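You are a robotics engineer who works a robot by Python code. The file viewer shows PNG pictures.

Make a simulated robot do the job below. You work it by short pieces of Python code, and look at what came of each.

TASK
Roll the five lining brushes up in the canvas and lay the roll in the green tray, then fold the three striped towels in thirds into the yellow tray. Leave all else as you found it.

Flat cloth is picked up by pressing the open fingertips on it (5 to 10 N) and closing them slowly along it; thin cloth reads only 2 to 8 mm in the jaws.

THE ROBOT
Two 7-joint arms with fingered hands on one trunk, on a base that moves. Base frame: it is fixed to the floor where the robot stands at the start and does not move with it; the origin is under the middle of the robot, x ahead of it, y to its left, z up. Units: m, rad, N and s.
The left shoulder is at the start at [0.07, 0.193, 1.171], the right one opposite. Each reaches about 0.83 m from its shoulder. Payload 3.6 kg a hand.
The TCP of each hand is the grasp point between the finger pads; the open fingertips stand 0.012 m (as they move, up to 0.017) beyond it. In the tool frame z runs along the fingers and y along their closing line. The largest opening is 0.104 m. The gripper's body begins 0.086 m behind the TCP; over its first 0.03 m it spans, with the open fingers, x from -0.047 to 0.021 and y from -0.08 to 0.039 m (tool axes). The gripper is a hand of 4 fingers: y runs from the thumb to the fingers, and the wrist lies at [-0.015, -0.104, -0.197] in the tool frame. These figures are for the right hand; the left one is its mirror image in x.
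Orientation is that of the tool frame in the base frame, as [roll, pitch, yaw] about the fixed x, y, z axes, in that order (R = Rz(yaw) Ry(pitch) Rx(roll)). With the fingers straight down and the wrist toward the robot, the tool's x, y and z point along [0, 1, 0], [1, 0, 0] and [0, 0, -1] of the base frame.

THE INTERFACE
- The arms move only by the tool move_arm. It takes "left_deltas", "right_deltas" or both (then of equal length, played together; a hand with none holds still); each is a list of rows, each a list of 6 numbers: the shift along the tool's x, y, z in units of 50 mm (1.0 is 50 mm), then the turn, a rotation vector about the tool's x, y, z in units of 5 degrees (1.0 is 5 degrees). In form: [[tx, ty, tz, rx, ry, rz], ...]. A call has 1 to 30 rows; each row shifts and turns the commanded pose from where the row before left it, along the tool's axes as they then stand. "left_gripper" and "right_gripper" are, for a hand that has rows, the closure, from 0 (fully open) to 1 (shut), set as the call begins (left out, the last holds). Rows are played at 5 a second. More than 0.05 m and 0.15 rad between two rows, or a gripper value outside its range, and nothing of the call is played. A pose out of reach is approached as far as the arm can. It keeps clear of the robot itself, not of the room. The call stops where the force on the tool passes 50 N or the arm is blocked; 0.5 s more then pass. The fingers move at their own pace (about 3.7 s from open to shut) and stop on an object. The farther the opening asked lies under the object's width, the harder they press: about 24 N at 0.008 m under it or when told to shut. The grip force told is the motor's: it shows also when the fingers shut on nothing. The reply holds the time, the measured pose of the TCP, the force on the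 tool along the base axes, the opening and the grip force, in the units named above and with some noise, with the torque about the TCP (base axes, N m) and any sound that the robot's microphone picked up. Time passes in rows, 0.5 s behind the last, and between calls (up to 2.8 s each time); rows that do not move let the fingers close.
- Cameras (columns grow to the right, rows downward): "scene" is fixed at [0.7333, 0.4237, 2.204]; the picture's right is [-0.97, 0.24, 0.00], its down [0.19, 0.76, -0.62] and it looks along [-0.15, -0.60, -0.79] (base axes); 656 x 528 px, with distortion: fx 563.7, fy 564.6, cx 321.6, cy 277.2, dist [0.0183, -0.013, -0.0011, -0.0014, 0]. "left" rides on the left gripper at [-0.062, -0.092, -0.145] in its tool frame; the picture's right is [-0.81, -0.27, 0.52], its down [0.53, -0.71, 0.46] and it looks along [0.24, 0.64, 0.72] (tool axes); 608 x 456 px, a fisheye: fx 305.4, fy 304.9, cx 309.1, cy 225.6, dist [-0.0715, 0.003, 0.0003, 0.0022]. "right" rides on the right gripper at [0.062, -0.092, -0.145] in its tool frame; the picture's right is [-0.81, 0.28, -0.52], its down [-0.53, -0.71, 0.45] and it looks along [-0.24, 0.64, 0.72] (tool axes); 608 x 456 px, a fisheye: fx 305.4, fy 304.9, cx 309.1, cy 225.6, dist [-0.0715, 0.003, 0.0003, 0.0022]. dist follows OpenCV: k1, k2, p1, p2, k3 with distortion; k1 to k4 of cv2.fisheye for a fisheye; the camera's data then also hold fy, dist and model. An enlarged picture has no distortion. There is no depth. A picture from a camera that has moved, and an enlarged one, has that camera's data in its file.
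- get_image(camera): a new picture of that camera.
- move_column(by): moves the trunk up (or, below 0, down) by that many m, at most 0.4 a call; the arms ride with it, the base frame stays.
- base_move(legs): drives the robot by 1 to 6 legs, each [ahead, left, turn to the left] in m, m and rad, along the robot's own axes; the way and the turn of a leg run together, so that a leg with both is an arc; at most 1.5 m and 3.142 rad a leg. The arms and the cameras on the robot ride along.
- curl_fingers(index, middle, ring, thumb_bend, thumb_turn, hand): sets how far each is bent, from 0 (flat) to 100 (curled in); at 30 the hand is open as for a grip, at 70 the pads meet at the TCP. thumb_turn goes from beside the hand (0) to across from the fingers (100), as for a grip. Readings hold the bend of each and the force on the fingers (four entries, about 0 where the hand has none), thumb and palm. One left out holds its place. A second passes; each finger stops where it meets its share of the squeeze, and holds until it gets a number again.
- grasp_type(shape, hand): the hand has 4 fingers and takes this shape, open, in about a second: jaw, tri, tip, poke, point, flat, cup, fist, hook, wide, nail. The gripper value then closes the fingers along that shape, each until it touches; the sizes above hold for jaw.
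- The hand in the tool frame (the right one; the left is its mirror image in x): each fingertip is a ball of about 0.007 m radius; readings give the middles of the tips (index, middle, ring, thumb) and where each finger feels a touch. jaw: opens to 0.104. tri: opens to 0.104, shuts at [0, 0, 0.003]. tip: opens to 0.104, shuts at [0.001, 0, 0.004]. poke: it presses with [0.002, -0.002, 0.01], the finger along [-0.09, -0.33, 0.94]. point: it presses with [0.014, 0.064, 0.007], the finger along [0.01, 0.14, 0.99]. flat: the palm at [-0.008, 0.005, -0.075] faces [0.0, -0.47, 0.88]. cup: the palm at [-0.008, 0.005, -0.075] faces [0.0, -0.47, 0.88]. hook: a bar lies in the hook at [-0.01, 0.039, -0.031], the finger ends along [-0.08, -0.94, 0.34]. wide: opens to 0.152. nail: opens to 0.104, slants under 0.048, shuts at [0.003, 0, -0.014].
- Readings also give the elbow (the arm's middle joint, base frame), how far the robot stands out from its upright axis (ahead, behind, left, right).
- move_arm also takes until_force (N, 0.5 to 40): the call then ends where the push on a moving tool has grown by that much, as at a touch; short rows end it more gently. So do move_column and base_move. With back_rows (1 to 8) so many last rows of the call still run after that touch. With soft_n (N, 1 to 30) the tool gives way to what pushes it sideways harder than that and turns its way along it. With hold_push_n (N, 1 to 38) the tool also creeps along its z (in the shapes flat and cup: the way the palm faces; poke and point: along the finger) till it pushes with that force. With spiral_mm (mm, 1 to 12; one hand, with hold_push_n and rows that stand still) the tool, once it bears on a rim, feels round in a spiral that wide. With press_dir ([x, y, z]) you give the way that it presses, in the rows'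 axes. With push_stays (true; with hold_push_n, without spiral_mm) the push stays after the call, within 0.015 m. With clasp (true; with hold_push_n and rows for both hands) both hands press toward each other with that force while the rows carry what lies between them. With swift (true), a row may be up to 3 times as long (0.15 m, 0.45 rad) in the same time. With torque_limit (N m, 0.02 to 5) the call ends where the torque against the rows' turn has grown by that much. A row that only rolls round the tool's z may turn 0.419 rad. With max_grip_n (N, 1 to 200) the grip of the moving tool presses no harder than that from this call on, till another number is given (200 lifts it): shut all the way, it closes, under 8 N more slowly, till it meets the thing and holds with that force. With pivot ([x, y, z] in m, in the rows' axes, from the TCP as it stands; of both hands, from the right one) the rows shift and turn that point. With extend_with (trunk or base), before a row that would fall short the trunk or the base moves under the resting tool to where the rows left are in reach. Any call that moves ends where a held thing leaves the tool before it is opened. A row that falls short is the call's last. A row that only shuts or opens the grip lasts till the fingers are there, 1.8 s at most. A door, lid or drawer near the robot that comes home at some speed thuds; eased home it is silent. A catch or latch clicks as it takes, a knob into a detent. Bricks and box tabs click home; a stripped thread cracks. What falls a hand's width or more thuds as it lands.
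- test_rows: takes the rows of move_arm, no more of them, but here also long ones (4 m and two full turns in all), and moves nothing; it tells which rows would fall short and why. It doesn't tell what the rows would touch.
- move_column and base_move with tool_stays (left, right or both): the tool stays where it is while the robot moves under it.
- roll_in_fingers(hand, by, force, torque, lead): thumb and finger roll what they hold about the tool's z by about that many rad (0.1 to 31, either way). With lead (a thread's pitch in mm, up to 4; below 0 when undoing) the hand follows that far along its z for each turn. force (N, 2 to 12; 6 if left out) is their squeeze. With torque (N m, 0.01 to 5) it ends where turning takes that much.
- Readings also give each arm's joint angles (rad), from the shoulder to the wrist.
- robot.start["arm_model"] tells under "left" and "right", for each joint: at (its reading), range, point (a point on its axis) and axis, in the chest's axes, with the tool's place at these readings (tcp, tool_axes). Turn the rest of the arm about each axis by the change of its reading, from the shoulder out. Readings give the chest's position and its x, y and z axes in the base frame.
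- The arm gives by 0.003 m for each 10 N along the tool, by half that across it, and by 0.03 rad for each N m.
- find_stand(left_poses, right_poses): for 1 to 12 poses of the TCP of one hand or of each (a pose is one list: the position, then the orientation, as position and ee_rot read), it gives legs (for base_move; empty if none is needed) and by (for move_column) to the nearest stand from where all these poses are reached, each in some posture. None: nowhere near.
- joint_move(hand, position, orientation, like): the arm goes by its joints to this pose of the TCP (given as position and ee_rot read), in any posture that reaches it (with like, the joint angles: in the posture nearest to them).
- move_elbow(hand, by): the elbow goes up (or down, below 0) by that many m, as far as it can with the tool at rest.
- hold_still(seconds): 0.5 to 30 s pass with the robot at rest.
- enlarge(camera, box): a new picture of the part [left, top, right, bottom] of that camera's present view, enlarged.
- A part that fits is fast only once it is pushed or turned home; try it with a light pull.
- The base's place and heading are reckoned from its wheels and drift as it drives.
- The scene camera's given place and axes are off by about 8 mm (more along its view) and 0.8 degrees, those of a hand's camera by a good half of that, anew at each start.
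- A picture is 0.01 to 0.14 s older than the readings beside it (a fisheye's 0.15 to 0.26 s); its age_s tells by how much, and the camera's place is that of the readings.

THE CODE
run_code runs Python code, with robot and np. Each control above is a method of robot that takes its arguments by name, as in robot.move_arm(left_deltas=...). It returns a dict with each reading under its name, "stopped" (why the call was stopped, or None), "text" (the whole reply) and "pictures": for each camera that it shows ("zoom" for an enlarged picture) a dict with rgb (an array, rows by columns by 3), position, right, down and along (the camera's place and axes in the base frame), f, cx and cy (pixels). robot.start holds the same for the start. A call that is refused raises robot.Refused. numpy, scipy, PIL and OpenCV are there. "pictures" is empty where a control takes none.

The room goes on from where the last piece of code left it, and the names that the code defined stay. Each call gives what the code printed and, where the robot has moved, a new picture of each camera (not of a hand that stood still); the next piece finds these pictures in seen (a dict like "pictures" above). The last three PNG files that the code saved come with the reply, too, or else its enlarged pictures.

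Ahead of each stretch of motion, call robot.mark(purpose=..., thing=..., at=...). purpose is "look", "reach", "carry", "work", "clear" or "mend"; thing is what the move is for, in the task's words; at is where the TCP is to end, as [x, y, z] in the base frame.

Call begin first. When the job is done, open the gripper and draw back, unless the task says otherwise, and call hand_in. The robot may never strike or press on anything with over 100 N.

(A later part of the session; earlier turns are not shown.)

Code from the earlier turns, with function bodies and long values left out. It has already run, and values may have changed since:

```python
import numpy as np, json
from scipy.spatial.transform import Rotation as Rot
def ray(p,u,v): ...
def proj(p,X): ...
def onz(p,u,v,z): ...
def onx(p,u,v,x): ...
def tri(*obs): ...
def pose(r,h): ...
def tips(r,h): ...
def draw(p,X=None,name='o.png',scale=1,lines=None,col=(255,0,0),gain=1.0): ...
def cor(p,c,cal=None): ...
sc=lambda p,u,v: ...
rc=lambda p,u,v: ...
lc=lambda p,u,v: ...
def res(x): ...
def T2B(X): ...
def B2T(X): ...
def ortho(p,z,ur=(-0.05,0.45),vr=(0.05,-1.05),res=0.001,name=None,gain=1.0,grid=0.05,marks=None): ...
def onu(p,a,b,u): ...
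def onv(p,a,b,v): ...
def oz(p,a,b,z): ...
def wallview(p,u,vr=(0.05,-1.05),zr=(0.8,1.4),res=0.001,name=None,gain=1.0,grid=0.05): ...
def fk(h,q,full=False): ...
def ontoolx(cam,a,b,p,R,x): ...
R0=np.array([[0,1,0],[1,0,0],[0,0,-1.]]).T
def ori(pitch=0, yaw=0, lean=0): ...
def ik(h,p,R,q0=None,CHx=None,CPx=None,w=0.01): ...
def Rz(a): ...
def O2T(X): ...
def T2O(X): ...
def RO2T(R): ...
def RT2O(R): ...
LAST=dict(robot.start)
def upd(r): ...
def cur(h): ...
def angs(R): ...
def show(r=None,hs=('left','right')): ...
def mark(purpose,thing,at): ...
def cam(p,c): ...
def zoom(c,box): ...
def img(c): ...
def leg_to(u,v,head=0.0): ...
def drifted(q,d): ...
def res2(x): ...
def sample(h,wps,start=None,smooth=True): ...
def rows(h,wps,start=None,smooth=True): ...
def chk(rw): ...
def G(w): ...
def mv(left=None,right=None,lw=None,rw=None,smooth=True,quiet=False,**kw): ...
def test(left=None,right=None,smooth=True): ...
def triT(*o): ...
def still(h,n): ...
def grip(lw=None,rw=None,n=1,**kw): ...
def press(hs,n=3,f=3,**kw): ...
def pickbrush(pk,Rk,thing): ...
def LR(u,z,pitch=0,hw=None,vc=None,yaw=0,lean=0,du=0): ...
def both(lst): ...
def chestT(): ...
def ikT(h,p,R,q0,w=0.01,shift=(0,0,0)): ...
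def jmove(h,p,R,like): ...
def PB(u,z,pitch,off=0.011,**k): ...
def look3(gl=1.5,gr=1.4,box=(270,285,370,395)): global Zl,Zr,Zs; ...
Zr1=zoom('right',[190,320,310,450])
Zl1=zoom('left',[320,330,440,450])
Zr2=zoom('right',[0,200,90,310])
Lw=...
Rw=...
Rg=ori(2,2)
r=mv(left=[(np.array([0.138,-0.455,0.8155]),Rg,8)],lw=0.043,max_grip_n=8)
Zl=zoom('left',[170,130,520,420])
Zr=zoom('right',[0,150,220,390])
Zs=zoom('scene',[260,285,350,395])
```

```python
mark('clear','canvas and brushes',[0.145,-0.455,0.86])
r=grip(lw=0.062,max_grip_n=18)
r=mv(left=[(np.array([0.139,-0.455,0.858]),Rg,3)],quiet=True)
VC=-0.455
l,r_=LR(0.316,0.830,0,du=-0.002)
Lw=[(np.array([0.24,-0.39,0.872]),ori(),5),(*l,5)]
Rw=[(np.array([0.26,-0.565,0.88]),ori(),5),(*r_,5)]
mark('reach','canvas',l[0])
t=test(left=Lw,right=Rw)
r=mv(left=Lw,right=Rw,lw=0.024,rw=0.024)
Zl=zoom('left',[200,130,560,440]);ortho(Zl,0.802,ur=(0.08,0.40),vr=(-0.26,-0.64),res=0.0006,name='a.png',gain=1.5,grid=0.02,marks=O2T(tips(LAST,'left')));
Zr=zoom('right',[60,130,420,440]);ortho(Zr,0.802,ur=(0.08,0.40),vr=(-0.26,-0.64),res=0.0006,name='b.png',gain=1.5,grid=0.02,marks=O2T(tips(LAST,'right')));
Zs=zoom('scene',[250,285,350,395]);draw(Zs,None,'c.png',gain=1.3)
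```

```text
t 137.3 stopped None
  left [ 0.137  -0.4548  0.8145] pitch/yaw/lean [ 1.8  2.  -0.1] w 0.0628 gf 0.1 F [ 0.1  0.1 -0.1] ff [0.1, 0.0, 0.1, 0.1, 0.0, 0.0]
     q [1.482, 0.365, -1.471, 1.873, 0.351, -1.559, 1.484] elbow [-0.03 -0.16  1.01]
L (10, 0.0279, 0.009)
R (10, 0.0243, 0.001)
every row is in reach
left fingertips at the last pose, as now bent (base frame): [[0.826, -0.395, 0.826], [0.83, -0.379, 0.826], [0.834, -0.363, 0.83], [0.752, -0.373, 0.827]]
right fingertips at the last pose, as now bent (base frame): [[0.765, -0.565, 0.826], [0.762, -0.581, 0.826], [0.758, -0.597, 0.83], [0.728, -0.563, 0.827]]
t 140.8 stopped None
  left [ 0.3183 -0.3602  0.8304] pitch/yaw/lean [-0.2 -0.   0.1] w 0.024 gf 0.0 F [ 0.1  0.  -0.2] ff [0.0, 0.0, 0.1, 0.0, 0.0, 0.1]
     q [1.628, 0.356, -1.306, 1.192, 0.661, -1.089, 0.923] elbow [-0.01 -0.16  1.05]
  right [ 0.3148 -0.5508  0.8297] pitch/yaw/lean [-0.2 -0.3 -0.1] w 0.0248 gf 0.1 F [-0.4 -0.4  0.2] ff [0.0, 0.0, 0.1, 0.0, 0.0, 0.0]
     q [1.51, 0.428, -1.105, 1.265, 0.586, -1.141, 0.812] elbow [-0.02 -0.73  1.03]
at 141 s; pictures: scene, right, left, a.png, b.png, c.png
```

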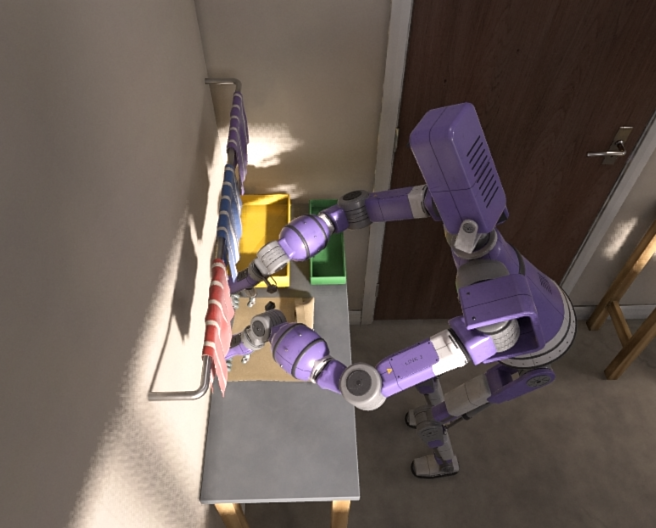

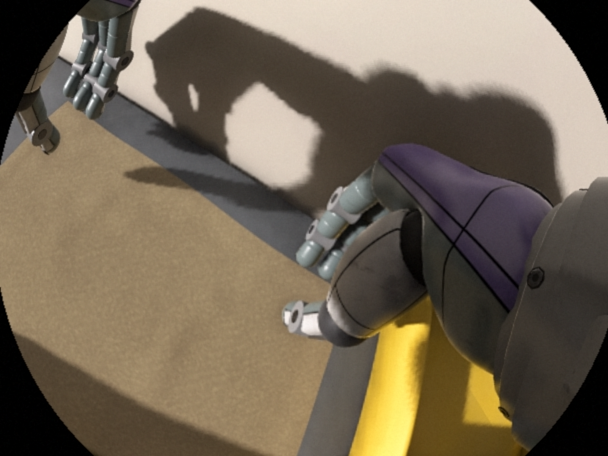

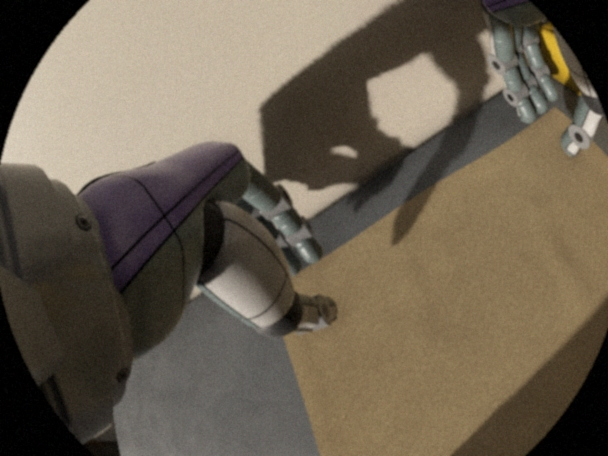

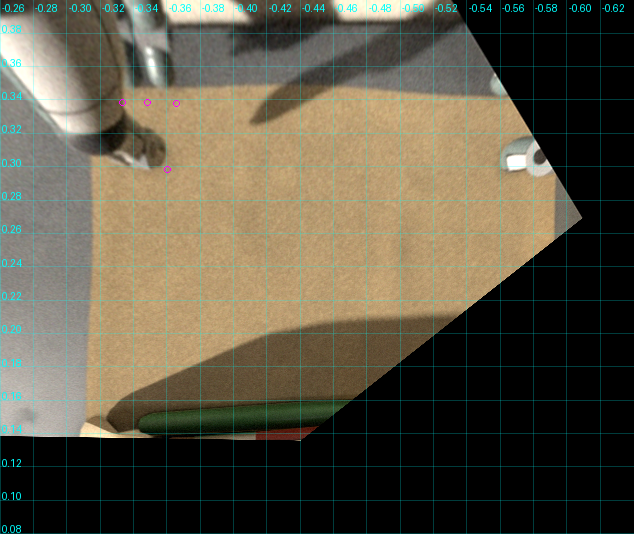

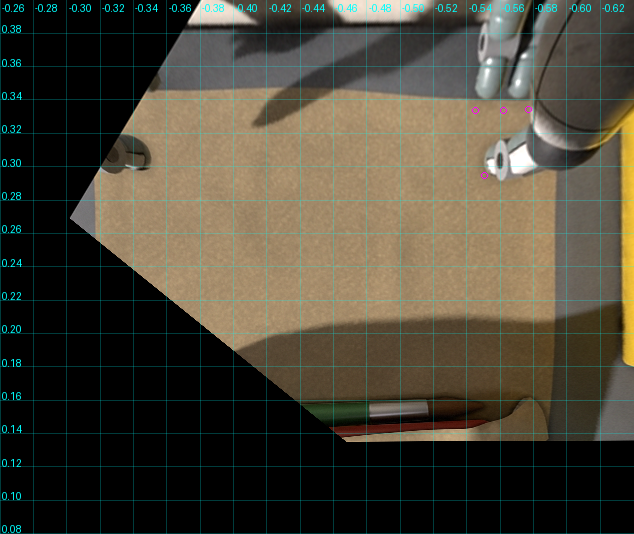

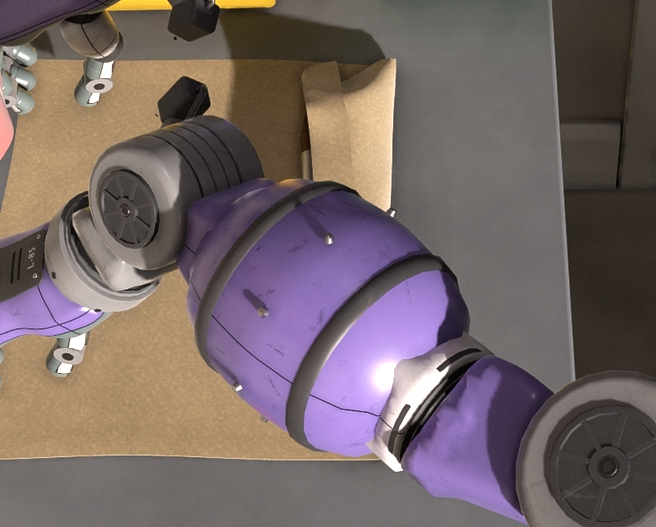

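```python
r=mv(**both([(LR(0.3165,0.8145,0,du=-0.003),3)]),quiet=True)
r=press(['left','right'],3,7)
def pinch(dy=0.0,n=7,f=7,g=18):
    rw=[[0,dy/4/0.05,0,0,0,0]]*4+[[0.0]*6]*(n-4)
    r=upd(robot.move_arm(left_deltas=rw,right_deltas=rw,left_gripper=1.0,right_gripper=1.0,max_grip_n=g,hold_push_n=f));show(r);return r
r=pinch(-0.008)
print(r['left_fingertips'],r['right_fingertips'])
Zl=zoom('left',[220,60,560,440]);draw(Zl,None,'a.png',gain=1.5)
Zr=zoom('right',[50,60,390,440]);draw(Zr,None,'b.png',gain=1.5)
Zs=zoom('scene',[220,285,330,395]);draw(Zs,None,'c.png',gain=1.3)
```

```text
t 143.0 stopped None
  left [ 0.3195 -0.3607  0.8123] pitch/yaw/lean [ 0.4 -0.  -0.3] w 0.0244 gf 0.1 F [-0.3  0.8  8.4] ff [0.1, 0.0, 0.0, 0.0, 3.8, 0.0]
     q [1.597, 0.34, -1.307, 1.148, 0.632, -1.037, 0.927] elbow [-0.01 -0.17  1.04]
  right [ 0.3138 -0.5494  0.8128] pitch/yaw/lean [0.6 0.1 0. ] w 0.0236 gf 0.0 F [-0.3 -1.2  7.8] ff [0.1, 0.0, 0.0, 0.0, 1.2, 0.1]
     q [1.48, 0.419, -1.11, 1.241, 0.557, -1.091, 0.815] elbow [-0.03 -0.73  1.02]
t 144.9 stopped None
  left [ 0.3114 -0.3609  0.8129] pitch/yaw/lean [ 0.3 -0.  -0.4] w 0.0 gf 18.2 F [-1.1  0.3  6.6] ff [0.0, 0.0, 0.1, 0.0, 3.6, 0.1]
     q [1.588, 0.361, -1.306, 1.201, 0.623, -1.059, 0.948] elbow [-0.01 -0.16  1.04]
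  right [ 0.3055 -0.5481  0.8126] pitch/yaw/lean [0.5 0.1 0.1] w 0.0 gf 17.7 F [-0.3  2.   6.1] ff [0.1, 0.0, 0.0, 0.0, 0.0, 0.0]
     q [1.464, 0.44, -1.107, 1.292, 0.546, -1.11, 0.836] elbow [-0.03 -0.74  1.02]
[[-0.0095, 0.0026, 0.0043], [0.0111, 0.0, 0.0039], [0.0259, 0.0003, 0.0001], [-0.0011, -0.0069, 0.0045]] [[0.007, 0.0031, 0.004], [-0.0123, 0.0018, 0.004], [-0.0272, -0.0006, -0.0001], [-0.0018, -0.005, 0.0024]]
at 146 s; pictures: scene, right, left, a.png, b.png, c.png
```

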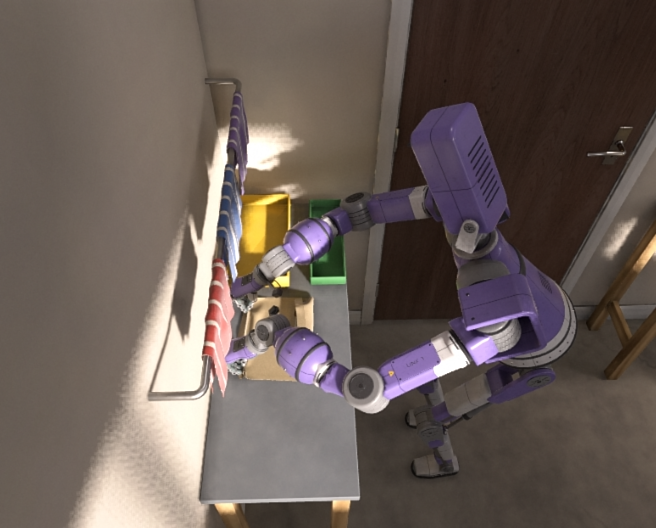

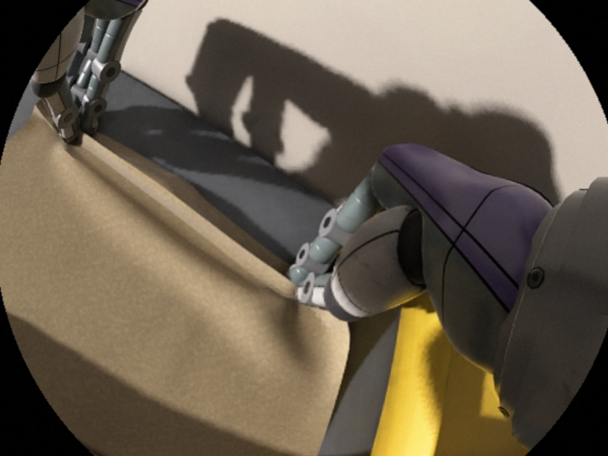

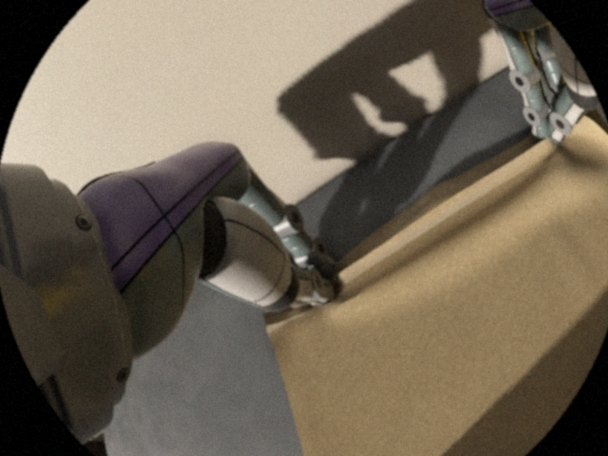

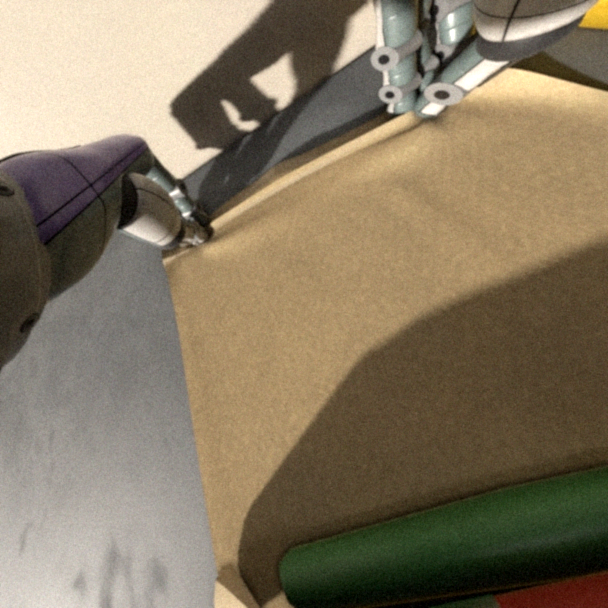

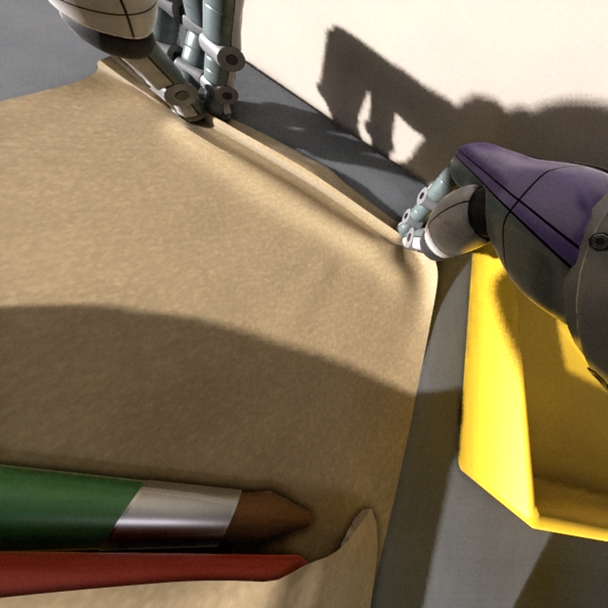

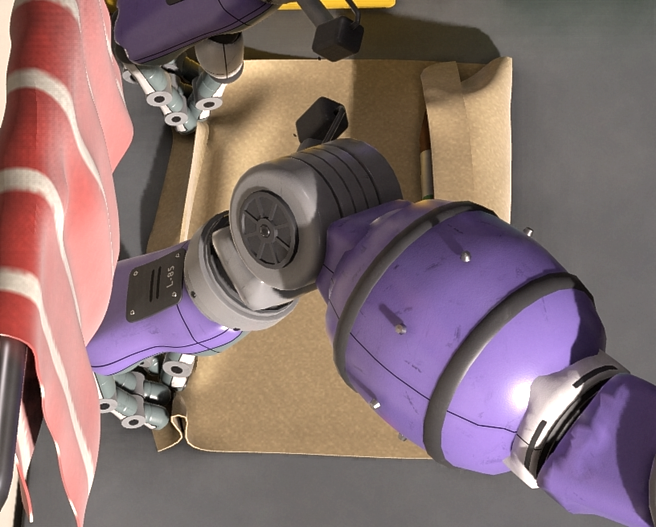

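```python
VC=-0.4545;HW=0.0935
a=both([(PB(0.303,0.825,0,du=-0.003),2),(PB(0.288,0.860,0,du=-0.003),2),(PB(0.254,0.908,0,du=-0.002),3),(PB(0.205,0.939,3,du=0),3),(PB(0.150,0.945,8,du=0.001),3),(PB(0.098,0.930,15,du=0.002),3),(PB(0.062,0.897,22,du=0.003),3)])
t=test(**{k:v+both([(PB(0.043,0.815,30,du=0.003),5)])[k] for k,v in a.items()})
if 'every row' in t['text']:
    mark('work','canvas',LR(0.04,0.825)[0][0])
    r=mv(**a)
Zl=zoom('left',[220,60,560,440]);draw(Zl,None,'a.png',gain=1.5)
Zr=zoom('right',[50,60,390,440]);draw(Zr,None,'b.png',gain=1.5)
Zs=zoom('scene',[260,285,370,395]);draw(Zs,None,'c.png',gain=1.3)
```

```text
L (24, 0.0211, 0.041)
R (24, 0.0202, 0.041)
left hand would fall short: row 18, 19 (row 18: joint 4 at its end (1 is at the shoulder); short by 0.013 m and 0.035 rad; another posture of the arm reaches the last pose; with extend_with the robot looks for a place from which the rows are in reach)
right hand would fall short: row 17, 18, 19, 20 (row 17: joint 4 at its end (1 is at the shoulder); short by 0.009 m and 0.017 rad; another posture of the arm reaches the last pose; with extend_with the robot looks for a place from which the rows are in reach)
left fingertips at the last pose, as now bent (base frame): [[0.515, -0.332, 0.819], [0.517, -0.311, 0.817], [0.518, -0.295, 0.821], [0.508, -0.322, 0.814]]
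right fingertips at the last pose, as now bent (base frame): [[0.485, -0.502, 0.82], [0.479, -0.519, 0.819], [0.472, -0.534, 0.821], [0.477, -0.509, 0.819]]
at 146 s; pictures: scene, a.png, b.png, c.png
```

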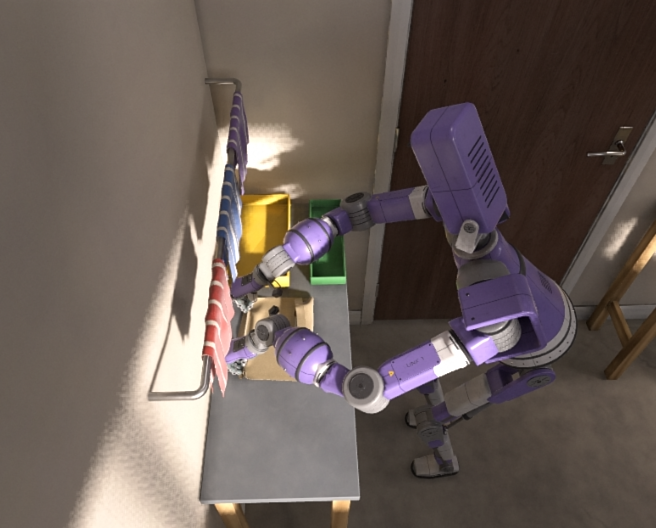

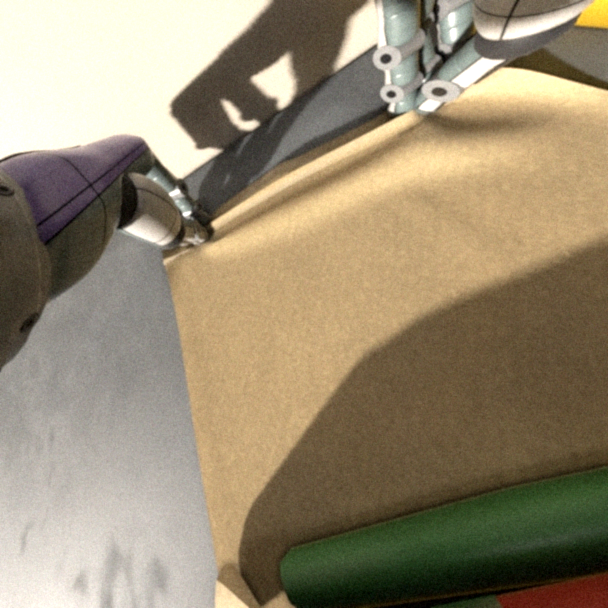

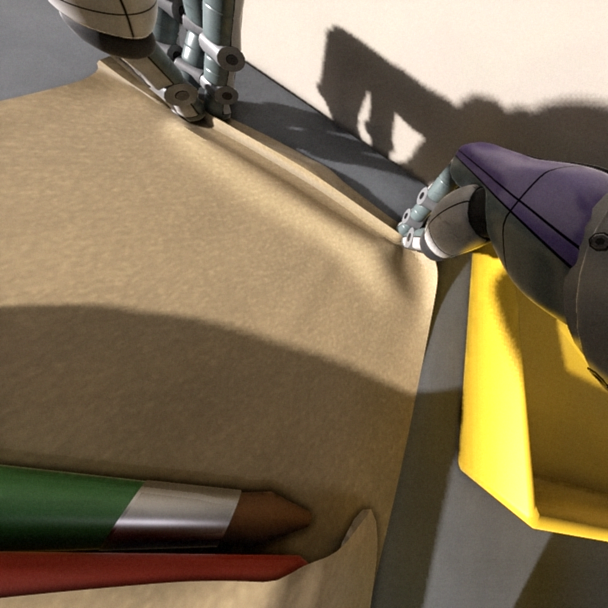

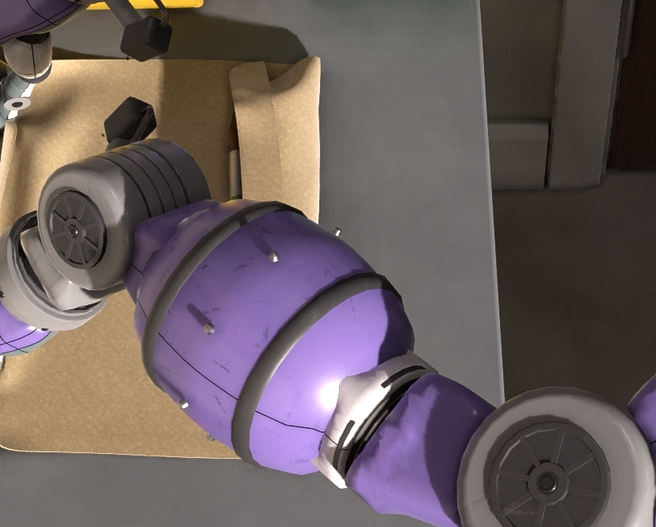

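```python
a=both([(PB(0.303,0.825,0,du=-0.003),2),(PB(0.288,0.860,0,du=-0.003),2),(PB(0.254,0.908,0,du=-0.002),3),(PB(0.205,0.939,0,du=0),3),(PB(0.150,0.945,0,du=0.001),3),(PB(0.098,0.930,0,du=0.002),3),(PB(0.062,0.897,0,du=0.003),3)])
t=test(**{k:v+both([(PB(0.046,0.860,3,du=0.003),2),(PB(0.043,0.815,18,du=0.003),3)])[k] for k,v in a.items()})
if 'every row' in t['text']:
    mark('work','canvas',LR(0.04,0.825)[0][0])
    r=mv(**a)
Zl=zoom('left',[220,60,560,440]);draw(Zl,None,'a.png',gain=1.5)
Zr=zoom('right',[50,60,390,440]);draw(Zr,None,'b.png',gain=1.5)
Zs=zoom('scene',[260,285,370,395]);draw(Zs,None,'c.png',gain=1.3)
```

```text
L (24, 0.0209, 0.087)
R (24, 0.0204, 0.087)
every row is in reach
left fingertips at the last pose, as now bent (base frame): [[0.517, -0.333, 0.818], [0.518, -0.312, 0.818], [0.52, -0.296, 0.821], [0.509, -0.322, 0.815]]
right fingertips at the last pose, as now bent (base frame): [[0.486, -0.502, 0.82], [0.481, -0.519, 0.819], [0.474, -0.534, 0.823], [0.478, -0.509, 0.82]]
t 149.9 stopped None
  left [ 0.059  -0.3609  0.9036] pitch/yaw/lean [ 0.2 -0.   0.2] w 0.0 gf 17.4 F [ 0.2 -1.1  0. ] ff [0.0, 0.1, 0.0, 0.1, 0.1, 0.0]
     q [1.532, 0.71, -1.332, 2.414, 0.559, -1.763, 1.471] elbow [-0.06 -0.06  1.05]
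  right [ 0.0647 -0.5486  0.9054] pitch/yaw/lean [-0.1  0.1  0.1] w 0.0 gf 18.1 F [-0.3  0.4  0.2] ff [0.0, 0.0, 0.0, 0.0, 0.0, 0.1]
     q [1.319, 0.806, -1.077, 2.442, 0.534, -1.749, 1.29] elbow [-0.1  -0.84  1.02]
at 150 s; pictures: scene, right, left, a.png, b.png, c.png
```

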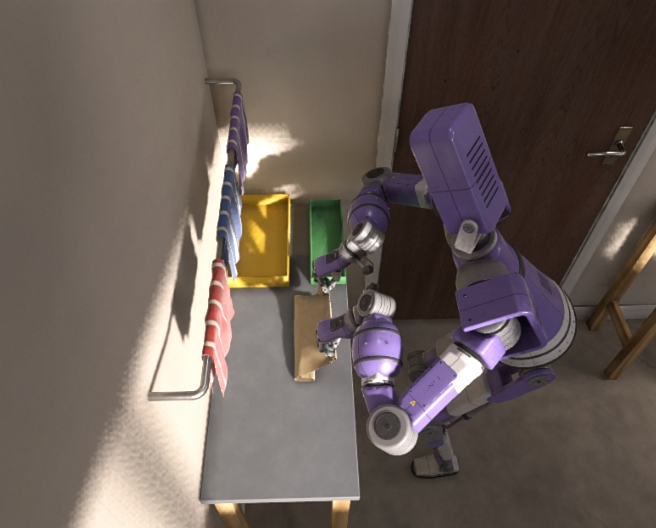

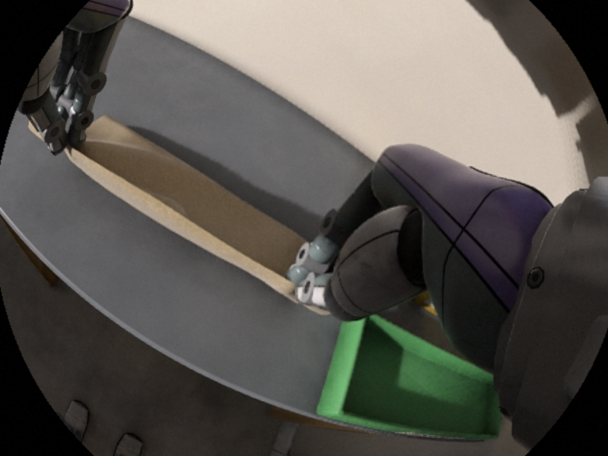

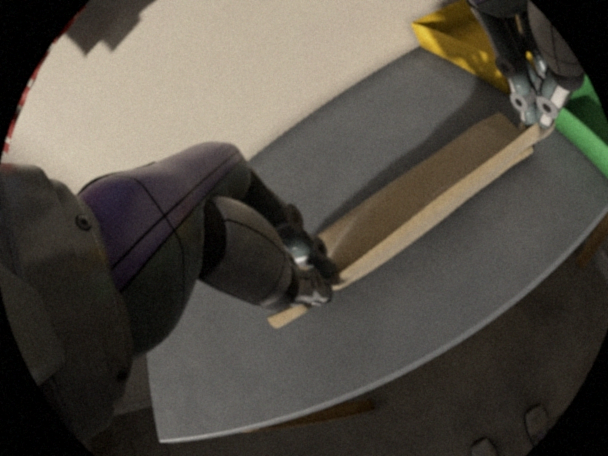

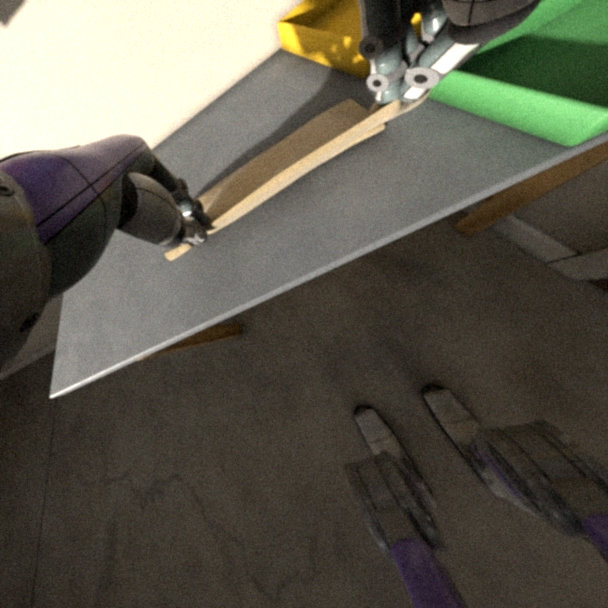

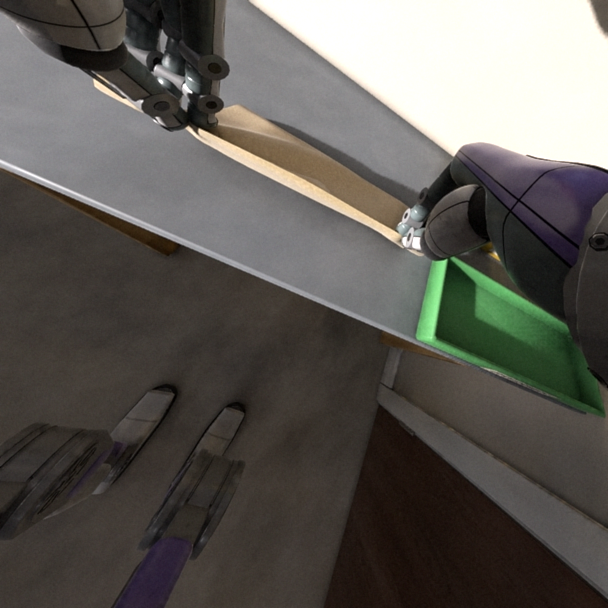

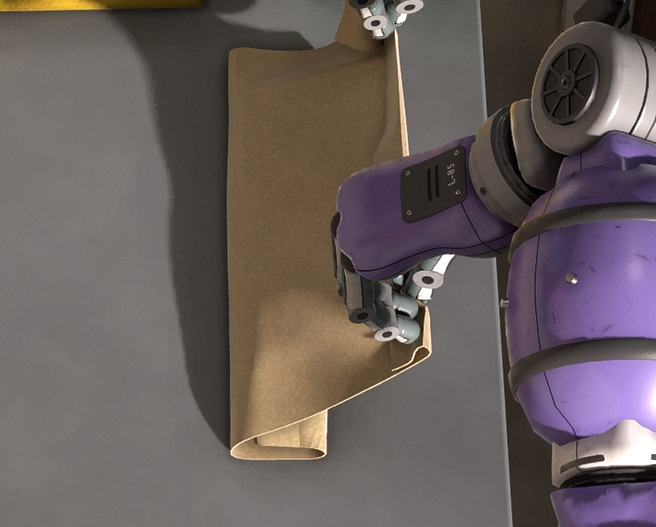

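```python
a=both([(PB(0.046,0.860,3,du=0.003),2),(PB(0.042,0.830,12,du=0.003),2),(PB(0.043,0.813,18,du=0.003),2)])
r=mv(**a)
mark('clear','canvas',LR(0.03,0.86)[0][0])
r=grip(lw=0.024,rw=0.024)
a=both([(LR(0.030,0.842,18,du=0.003),2),(LR(0.055,0.868,12,du=0.002),3)])
t=test(**a)
r=mv(**a,lw=0.07,rw=0.07)
Zl=zoom('left',[220,60,560,440]);draw(Zl,None,'a.png',gain=1.5)
Zr=zoom('right',[50,60,390,440]);draw(Zr,None,'b.png',gain=1.5)
Zs=zoom('scene',[260,285,370,395]);draw(Zs,None,'c.png',gain=1.3)
```

```text
t 151.7 stopped None
  left [ 0.0365 -0.3613  0.8238] pitch/yaw/lean [17.9 -0.  -0.2] w 0.0 gf 17.8 F [ 0.2 -1.2 -0.5] ff [0.0, 0.1, 0.0, 0.0, 0.0, 0.1]
     q [1.295, 0.731, -1.686, 2.409, -0.227, -1.682, 1.63] elbow [-0.11 -0.06  1.  ]
  right [ 0.0432 -0.5487  0.8231] pitch/yaw/lean [17.9 -0.3  0. ] w 0.0 gf 17.9 F [-0.2  0.7  0.3] ff [0.0, 0.0, 0.0, 0.0, 0.0, 0.1]
     q [1.026, 0.867, -1.388, 2.436, -0.278, -1.538, 1.468] elbow [-0.16 -0.85  0.98]
t 153.0 stopped None
  left [ 0.0367 -0.3611  0.824 ] pitch/yaw/lean [17.8  0.  -0.2] w 0.0252 gf 0.2 F [-0.  -0.4 -0.5] ff [0.1, 0.0, 0.0, 0.1, 0.1, 0.0]
     q [1.295, 0.731, -1.686, 2.409, -0.225, -1.682, 1.628] elbow [-0.11 -0.06  1.  ]
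  right [ 0.0432 -0.5489  0.8233] pitch/yaw/lean [17.8 -0.3  0.1] w 0.0232 gf 0.0 F [-0.2  0.1  0. ] ff [0.1, 0.1, 0.1, 0.0, 0.0, 0.1]
     q [1.026, 0.867, -1.388, 2.436, -0.274, -1.538, 1.468] elbow [-0.16 -0.85  0.98]
L (5, 0.0166, 0.035)
R (5, 0.0157, 0.035)
right hand would fall short: row 3 (row 3: joint 4 at its end (1 is at the shoulder); short by 0.005 m and 0.017 rad; another posture of the arm reaches the last pose; with extend_with the robot looks for a place from which the rows are in reach)
left fingertips at the last pose, as now bent (base frame): [[0.548, -0.336, 0.868], [0.552, -0.319, 0.868], [0.555, -0.303, 0.871], [0.512, -0.322, 0.861]]
right fingertips at the last pose, as now bent (base frame): [[0.515, -0.507, 0.868], [0.512, -0.524, 0.868], [0.508, -0.541, 0.872], [0.477, -0.505, 0.861]]
t 154.2 stopped None
  left [ 0.0299 -0.3611  0.8509] pitch/yaw/lean [16.3  0.   0.3] w 0.0676 gf 0.1 F [ 0.2 -0.3 -0.5] ff [0.0, 0.1, 0.1, 0.0, 0.0, 0.1]
     q [1.337, 0.726, -1.642, 2.491, -0.129, -1.766, 1.592] elbow [-0.1  -0.06  1.  ]
  right [ 0.0356 -0.5473  0.846 ] pitch/yaw/lean [17.3  0.3 -0.4] w 0.072 gf 0.1 F [-0.2  0.4 -0.1] ff [0.0, 0.0, 0.0, 0.0, 0.0, 0.0]
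     q [1.044, 0.866, -1.361, 2.512, -0.229, -1.607, 1.421] elbow [-0.16 -0.85  0.98]
at 154 s; pictures: scene, right, left, a.png, b.png, c.png
```

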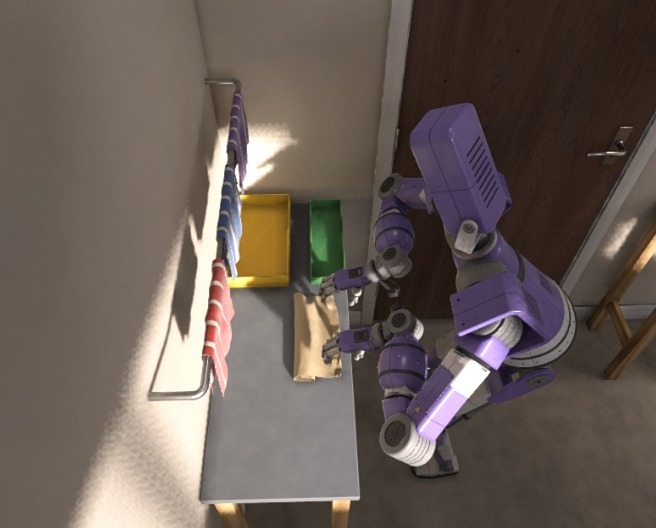

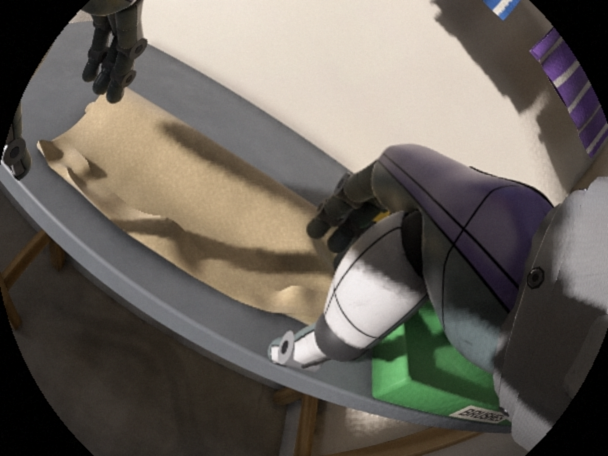

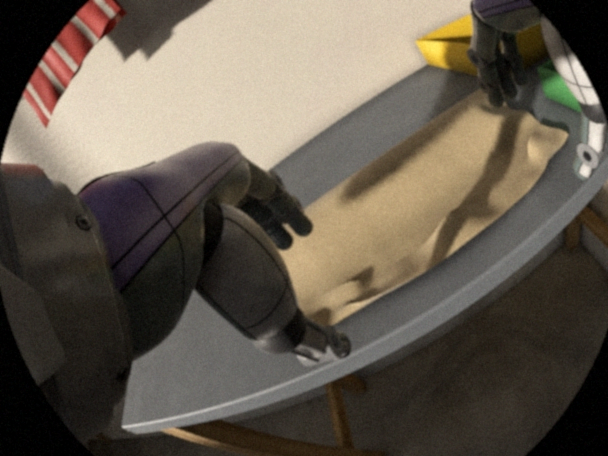

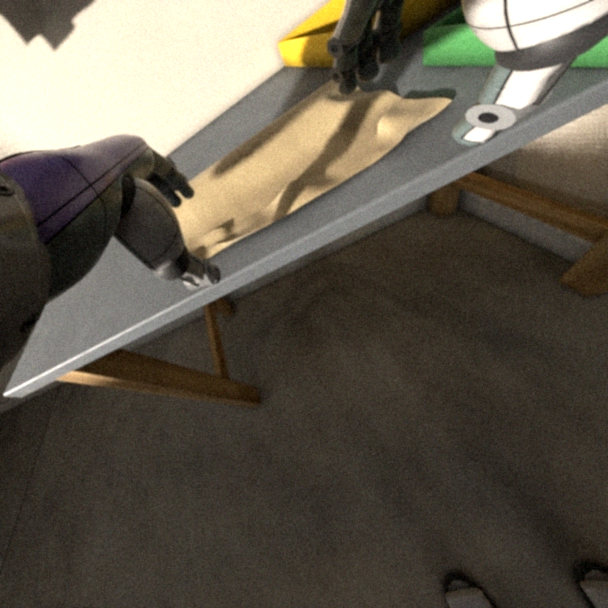

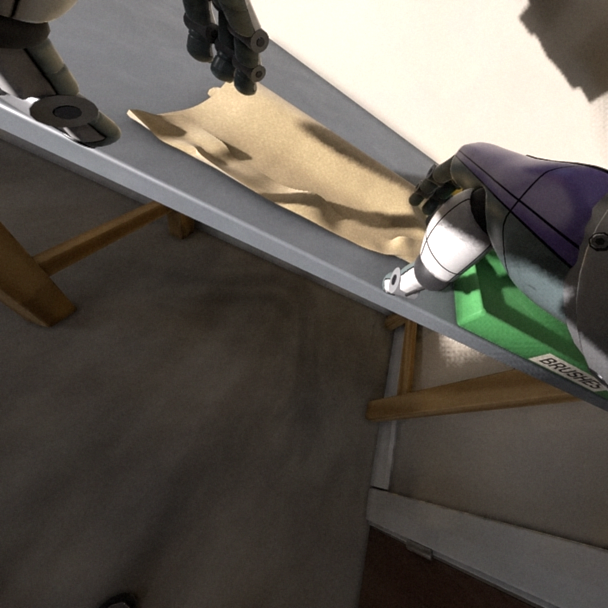

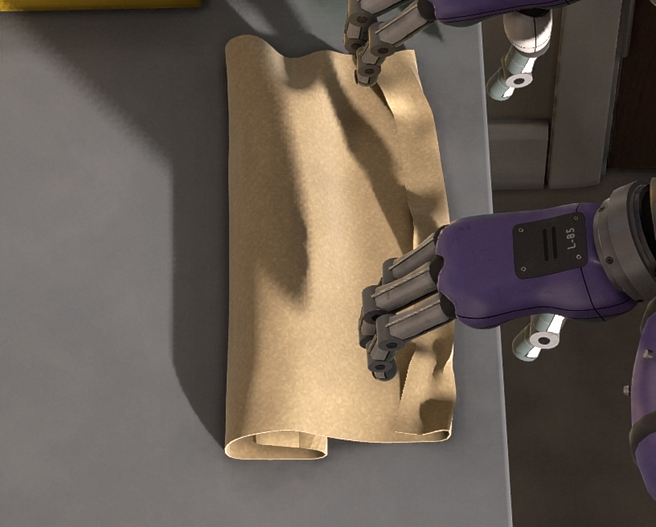

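```python
def o2(pitch=0,lean=0,yaw=0):
    return Rot.from_euler('z',yaw,degrees=True).as_matrix()@Rot.from_euler('y',-pitch,degrees=True).as_matrix()@Rot.from_euler('x',lean,degrees=True).as_matrix()@R0
Lw=[(np.array([0.075,-0.375,0.876]),ori(6),3),(np.array([0.125,-0.408,0.874]),ori(0,1),3),(np.array([0.131,-0.414,0.855]),ori(-2,1),2)]
Rw=[(np.array([0.075,-0.575,0.868]),ori(12),3),(np.array([0.10,-0.60,0.875]),ori(22),3),(np.array([0.10,-0.60,0.875]),ori(26),2)]
Lx=[(np.array([0.131,-0.414,0.8145]),ori(-2,1),3),(np.array([0.115,-0.414,0.86]),ori(-58,1),10)]
Rx=[(np.array([0.10,-0.60,0.875]),ori(26),3),(np.array([0.115,-0.469,0.86]),ori(65,1),10)]
t=test(left=Lw+Lx,right=Rw+Rx)
t=test(left=Lw,right=Rw)
if 'every row' in t['text']:
    mark('reach','roll',[0.131,-0.414,0.8145])
    r=mv(left=Lw,right=Rw,lw=0.085,rw=0.08)
Zl=zoom('left',[170,100,560,440]);ortho(Zl,0.812,ur=(0.0,0.22),vr=(-0.28,-0.62),res=0.0004,name='a.png',gain=1.5,grid=0.02,marks=O2T(tips(LAST,'left')));
Zr=zoom('right',[30,100,300,380]);draw(Zr,None,'b.png',gain=1.5)
Zs=zoom('scene',[270,285,370,395]);draw(Zs,None,'c.png',gain=1.3)
```

```text
L (21, 0.0237, 0.098)
R (21, 0.0227, 0.068)
every row is in reach
left fingertips at the last pose, as now bent (base frame): [[0.597, -0.401, 0.821], [0.601, -0.384, 0.821], [0.606, -0.368, 0.823], [0.556, -0.386, 0.894]]
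right fingertips at the last pose, as now bent (base frame): [[0.591, -0.444, 0.896], [0.588, -0.46, 0.896], [0.581, -0.476, 0.897], [0.553, -0.442, 0.819]]
L (8, 0.0237, 0.06)
R (8, 0.0199, 0.058)
every row is in reach
left fingertips at the last pose, as now bent (base frame): [[0.636, -0.408, 0.848], [0.639, -0.391, 0.848], [0.642, -0.375, 0.851], [0.554, -0.386, 0.853]]
right fingertips at the last pose, as now bent (base frame): [[0.566, -0.573, 0.889], [0.562, -0.589, 0.889], [0.557, -0.605, 0.892], [0.489, -0.562, 0.853]]
t 156.1 stopped None
  left [ 0.131  -0.4137  0.8538] pitch/yaw/lean [-2.3  0.9  0.2] w 0.0836 gf 0.1 F [ 0.5 -0.1 -0.1] ff [0.1, 0.0, 0.0, 0.1, 0.0, 0.0]
     q [1.517, 0.492, -1.36, 2.0, 0.515, -1.607, 1.381] elbow [-0.04 -0.12  1.03]
  right [ 0.0993 -0.6003  0.8748] pitch/yaw/lean [25.9 -0.   0.3] w 0.082 gf 0.1 F [-0.1 -0.   0. ] ff [0.0, 0.0, 0.0, 0.1, 0.1, 0.0]
     q [1.072, 1.059, -1.241, 2.442, -0.225, -1.333, 1.47] elbow [-0.18 -0.89  1.03]
at 156 s; pictures: scene, right, left, a.png, b.png, c.png
```

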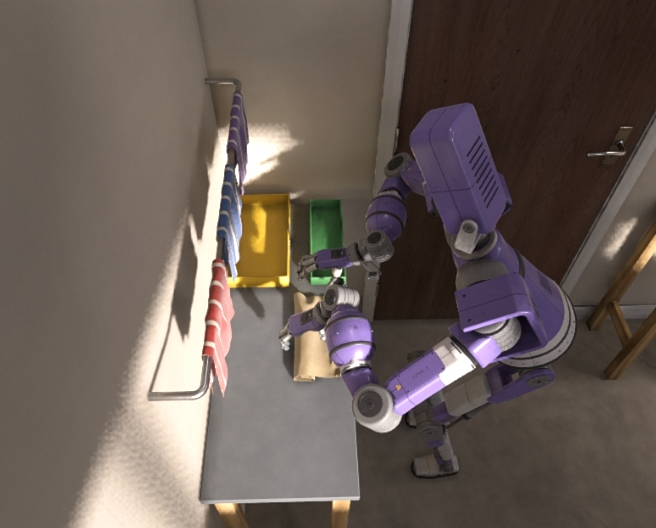

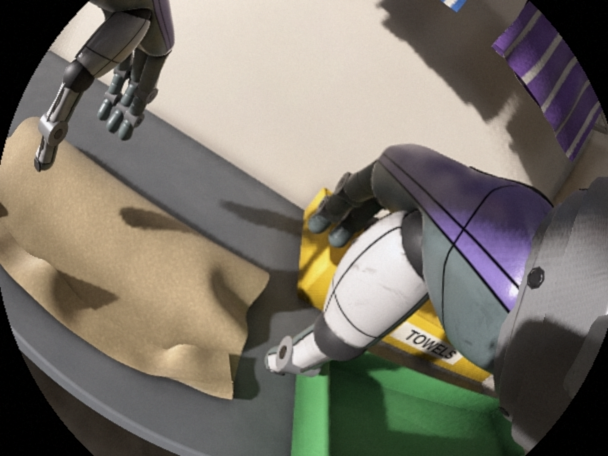

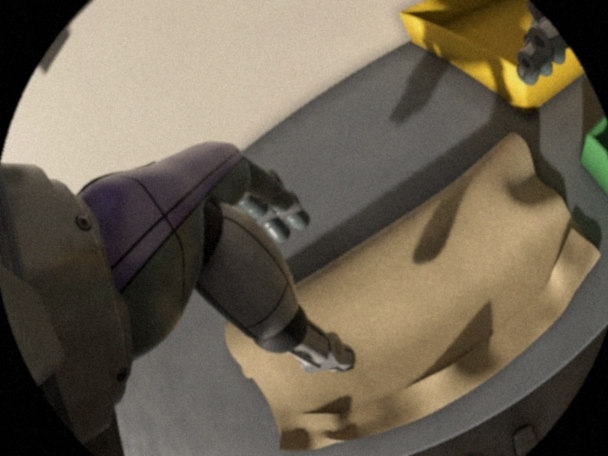

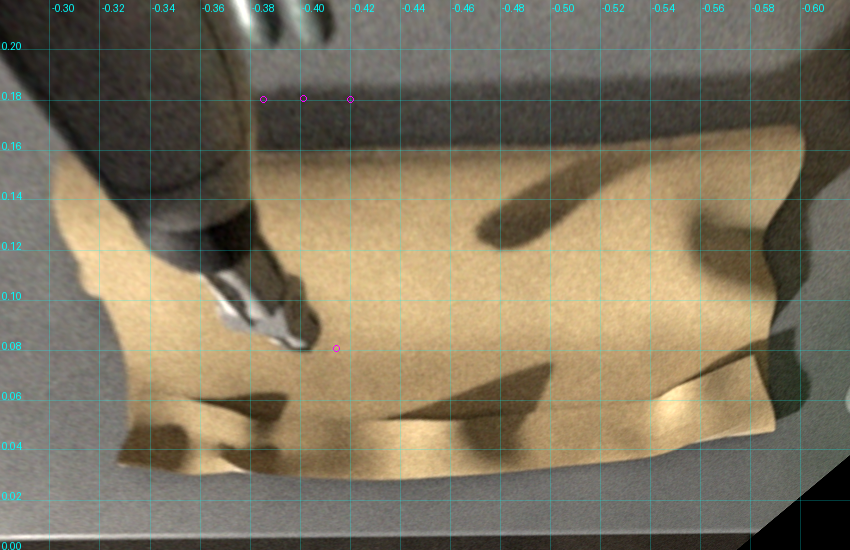

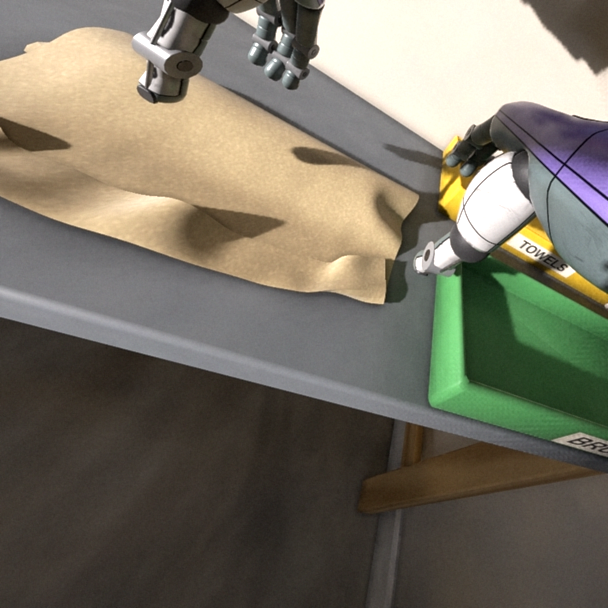

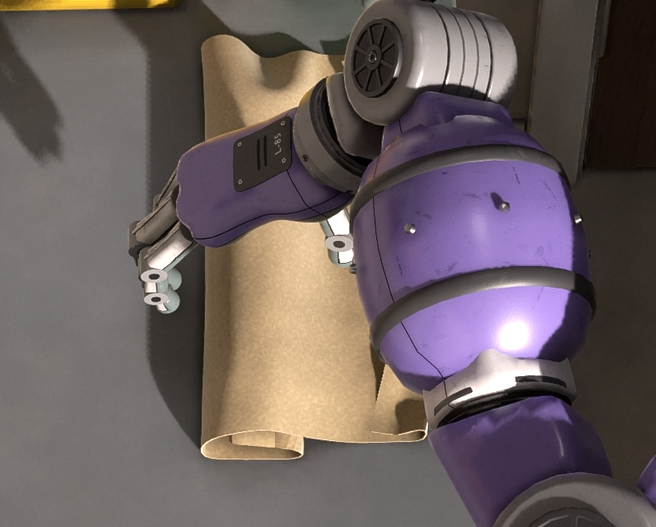

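```python
Rg=ori(-2,1)
r=mv(left=[(np.array([0.132,-0.414,0.825]),Rg,2),(np.array([0.133,-0.414,0.815]),Rg,2)])
r=mv(left=[(np.array([0.135,-0.414,0.815]),Rg,11)],lw=0.02,max_grip_n=9)
print(r['left_fingertips'],r.get('left_touch'))
Zl=zoom('left',[170,100,560,440]);draw(Zl,None,'a.png',gain=1.5)
Zr=zoom('right',[0,90,290,380]);draw(Zr,None,'b.png',gain=1.5)
Zs=zoom('scene',[270,285,370,395]);draw(Zs,None,'c.png',gain=1.3)
```

```text
t 157.3 stopped None
  left [ 0.1327 -0.414   0.815 ] pitch/yaw/lean [-2.2  1.  -0.3] w 0.0836 gf 0.1 F [ 0.1  0.1 -0.1] ff [0.1, 0.0, 0.1, 0.0, 0.0, 0.1]
     q [1.461, 0.492, -1.41, 1.936, 0.442, -1.511, 1.398] elbow [-0.04 -0.12  1.01]
t 160.6 stopped None
  left [ 0.1354 -0.4149  0.8197] pitch/yaw/lean [-1.8  0.8 -0.1] w 0.036 gf 5.0 F [-0.8 -0.1  9.7] ff [1.0, 0.0, 0.1, 0.0, 3.0, 0.0]
     q [1.47, 0.489, -1.407, 1.934, 0.443, -1.517, 1.391] elbow [-0.04 -0.12  1.02]
[[-0.0068, 0.0221, 0.004], [0.0109, 0.0215, 0.0032], [0.0283, 0.0181, 0.0009], [-0.0006, -0.0306, 0.0031]] [[-0.0063, 0.0178, 0.0076], None, None, [0.001, -0.0243, 0.0057]]
at 161 s; pictures: scene, left, a.png, b.png, c.png
```

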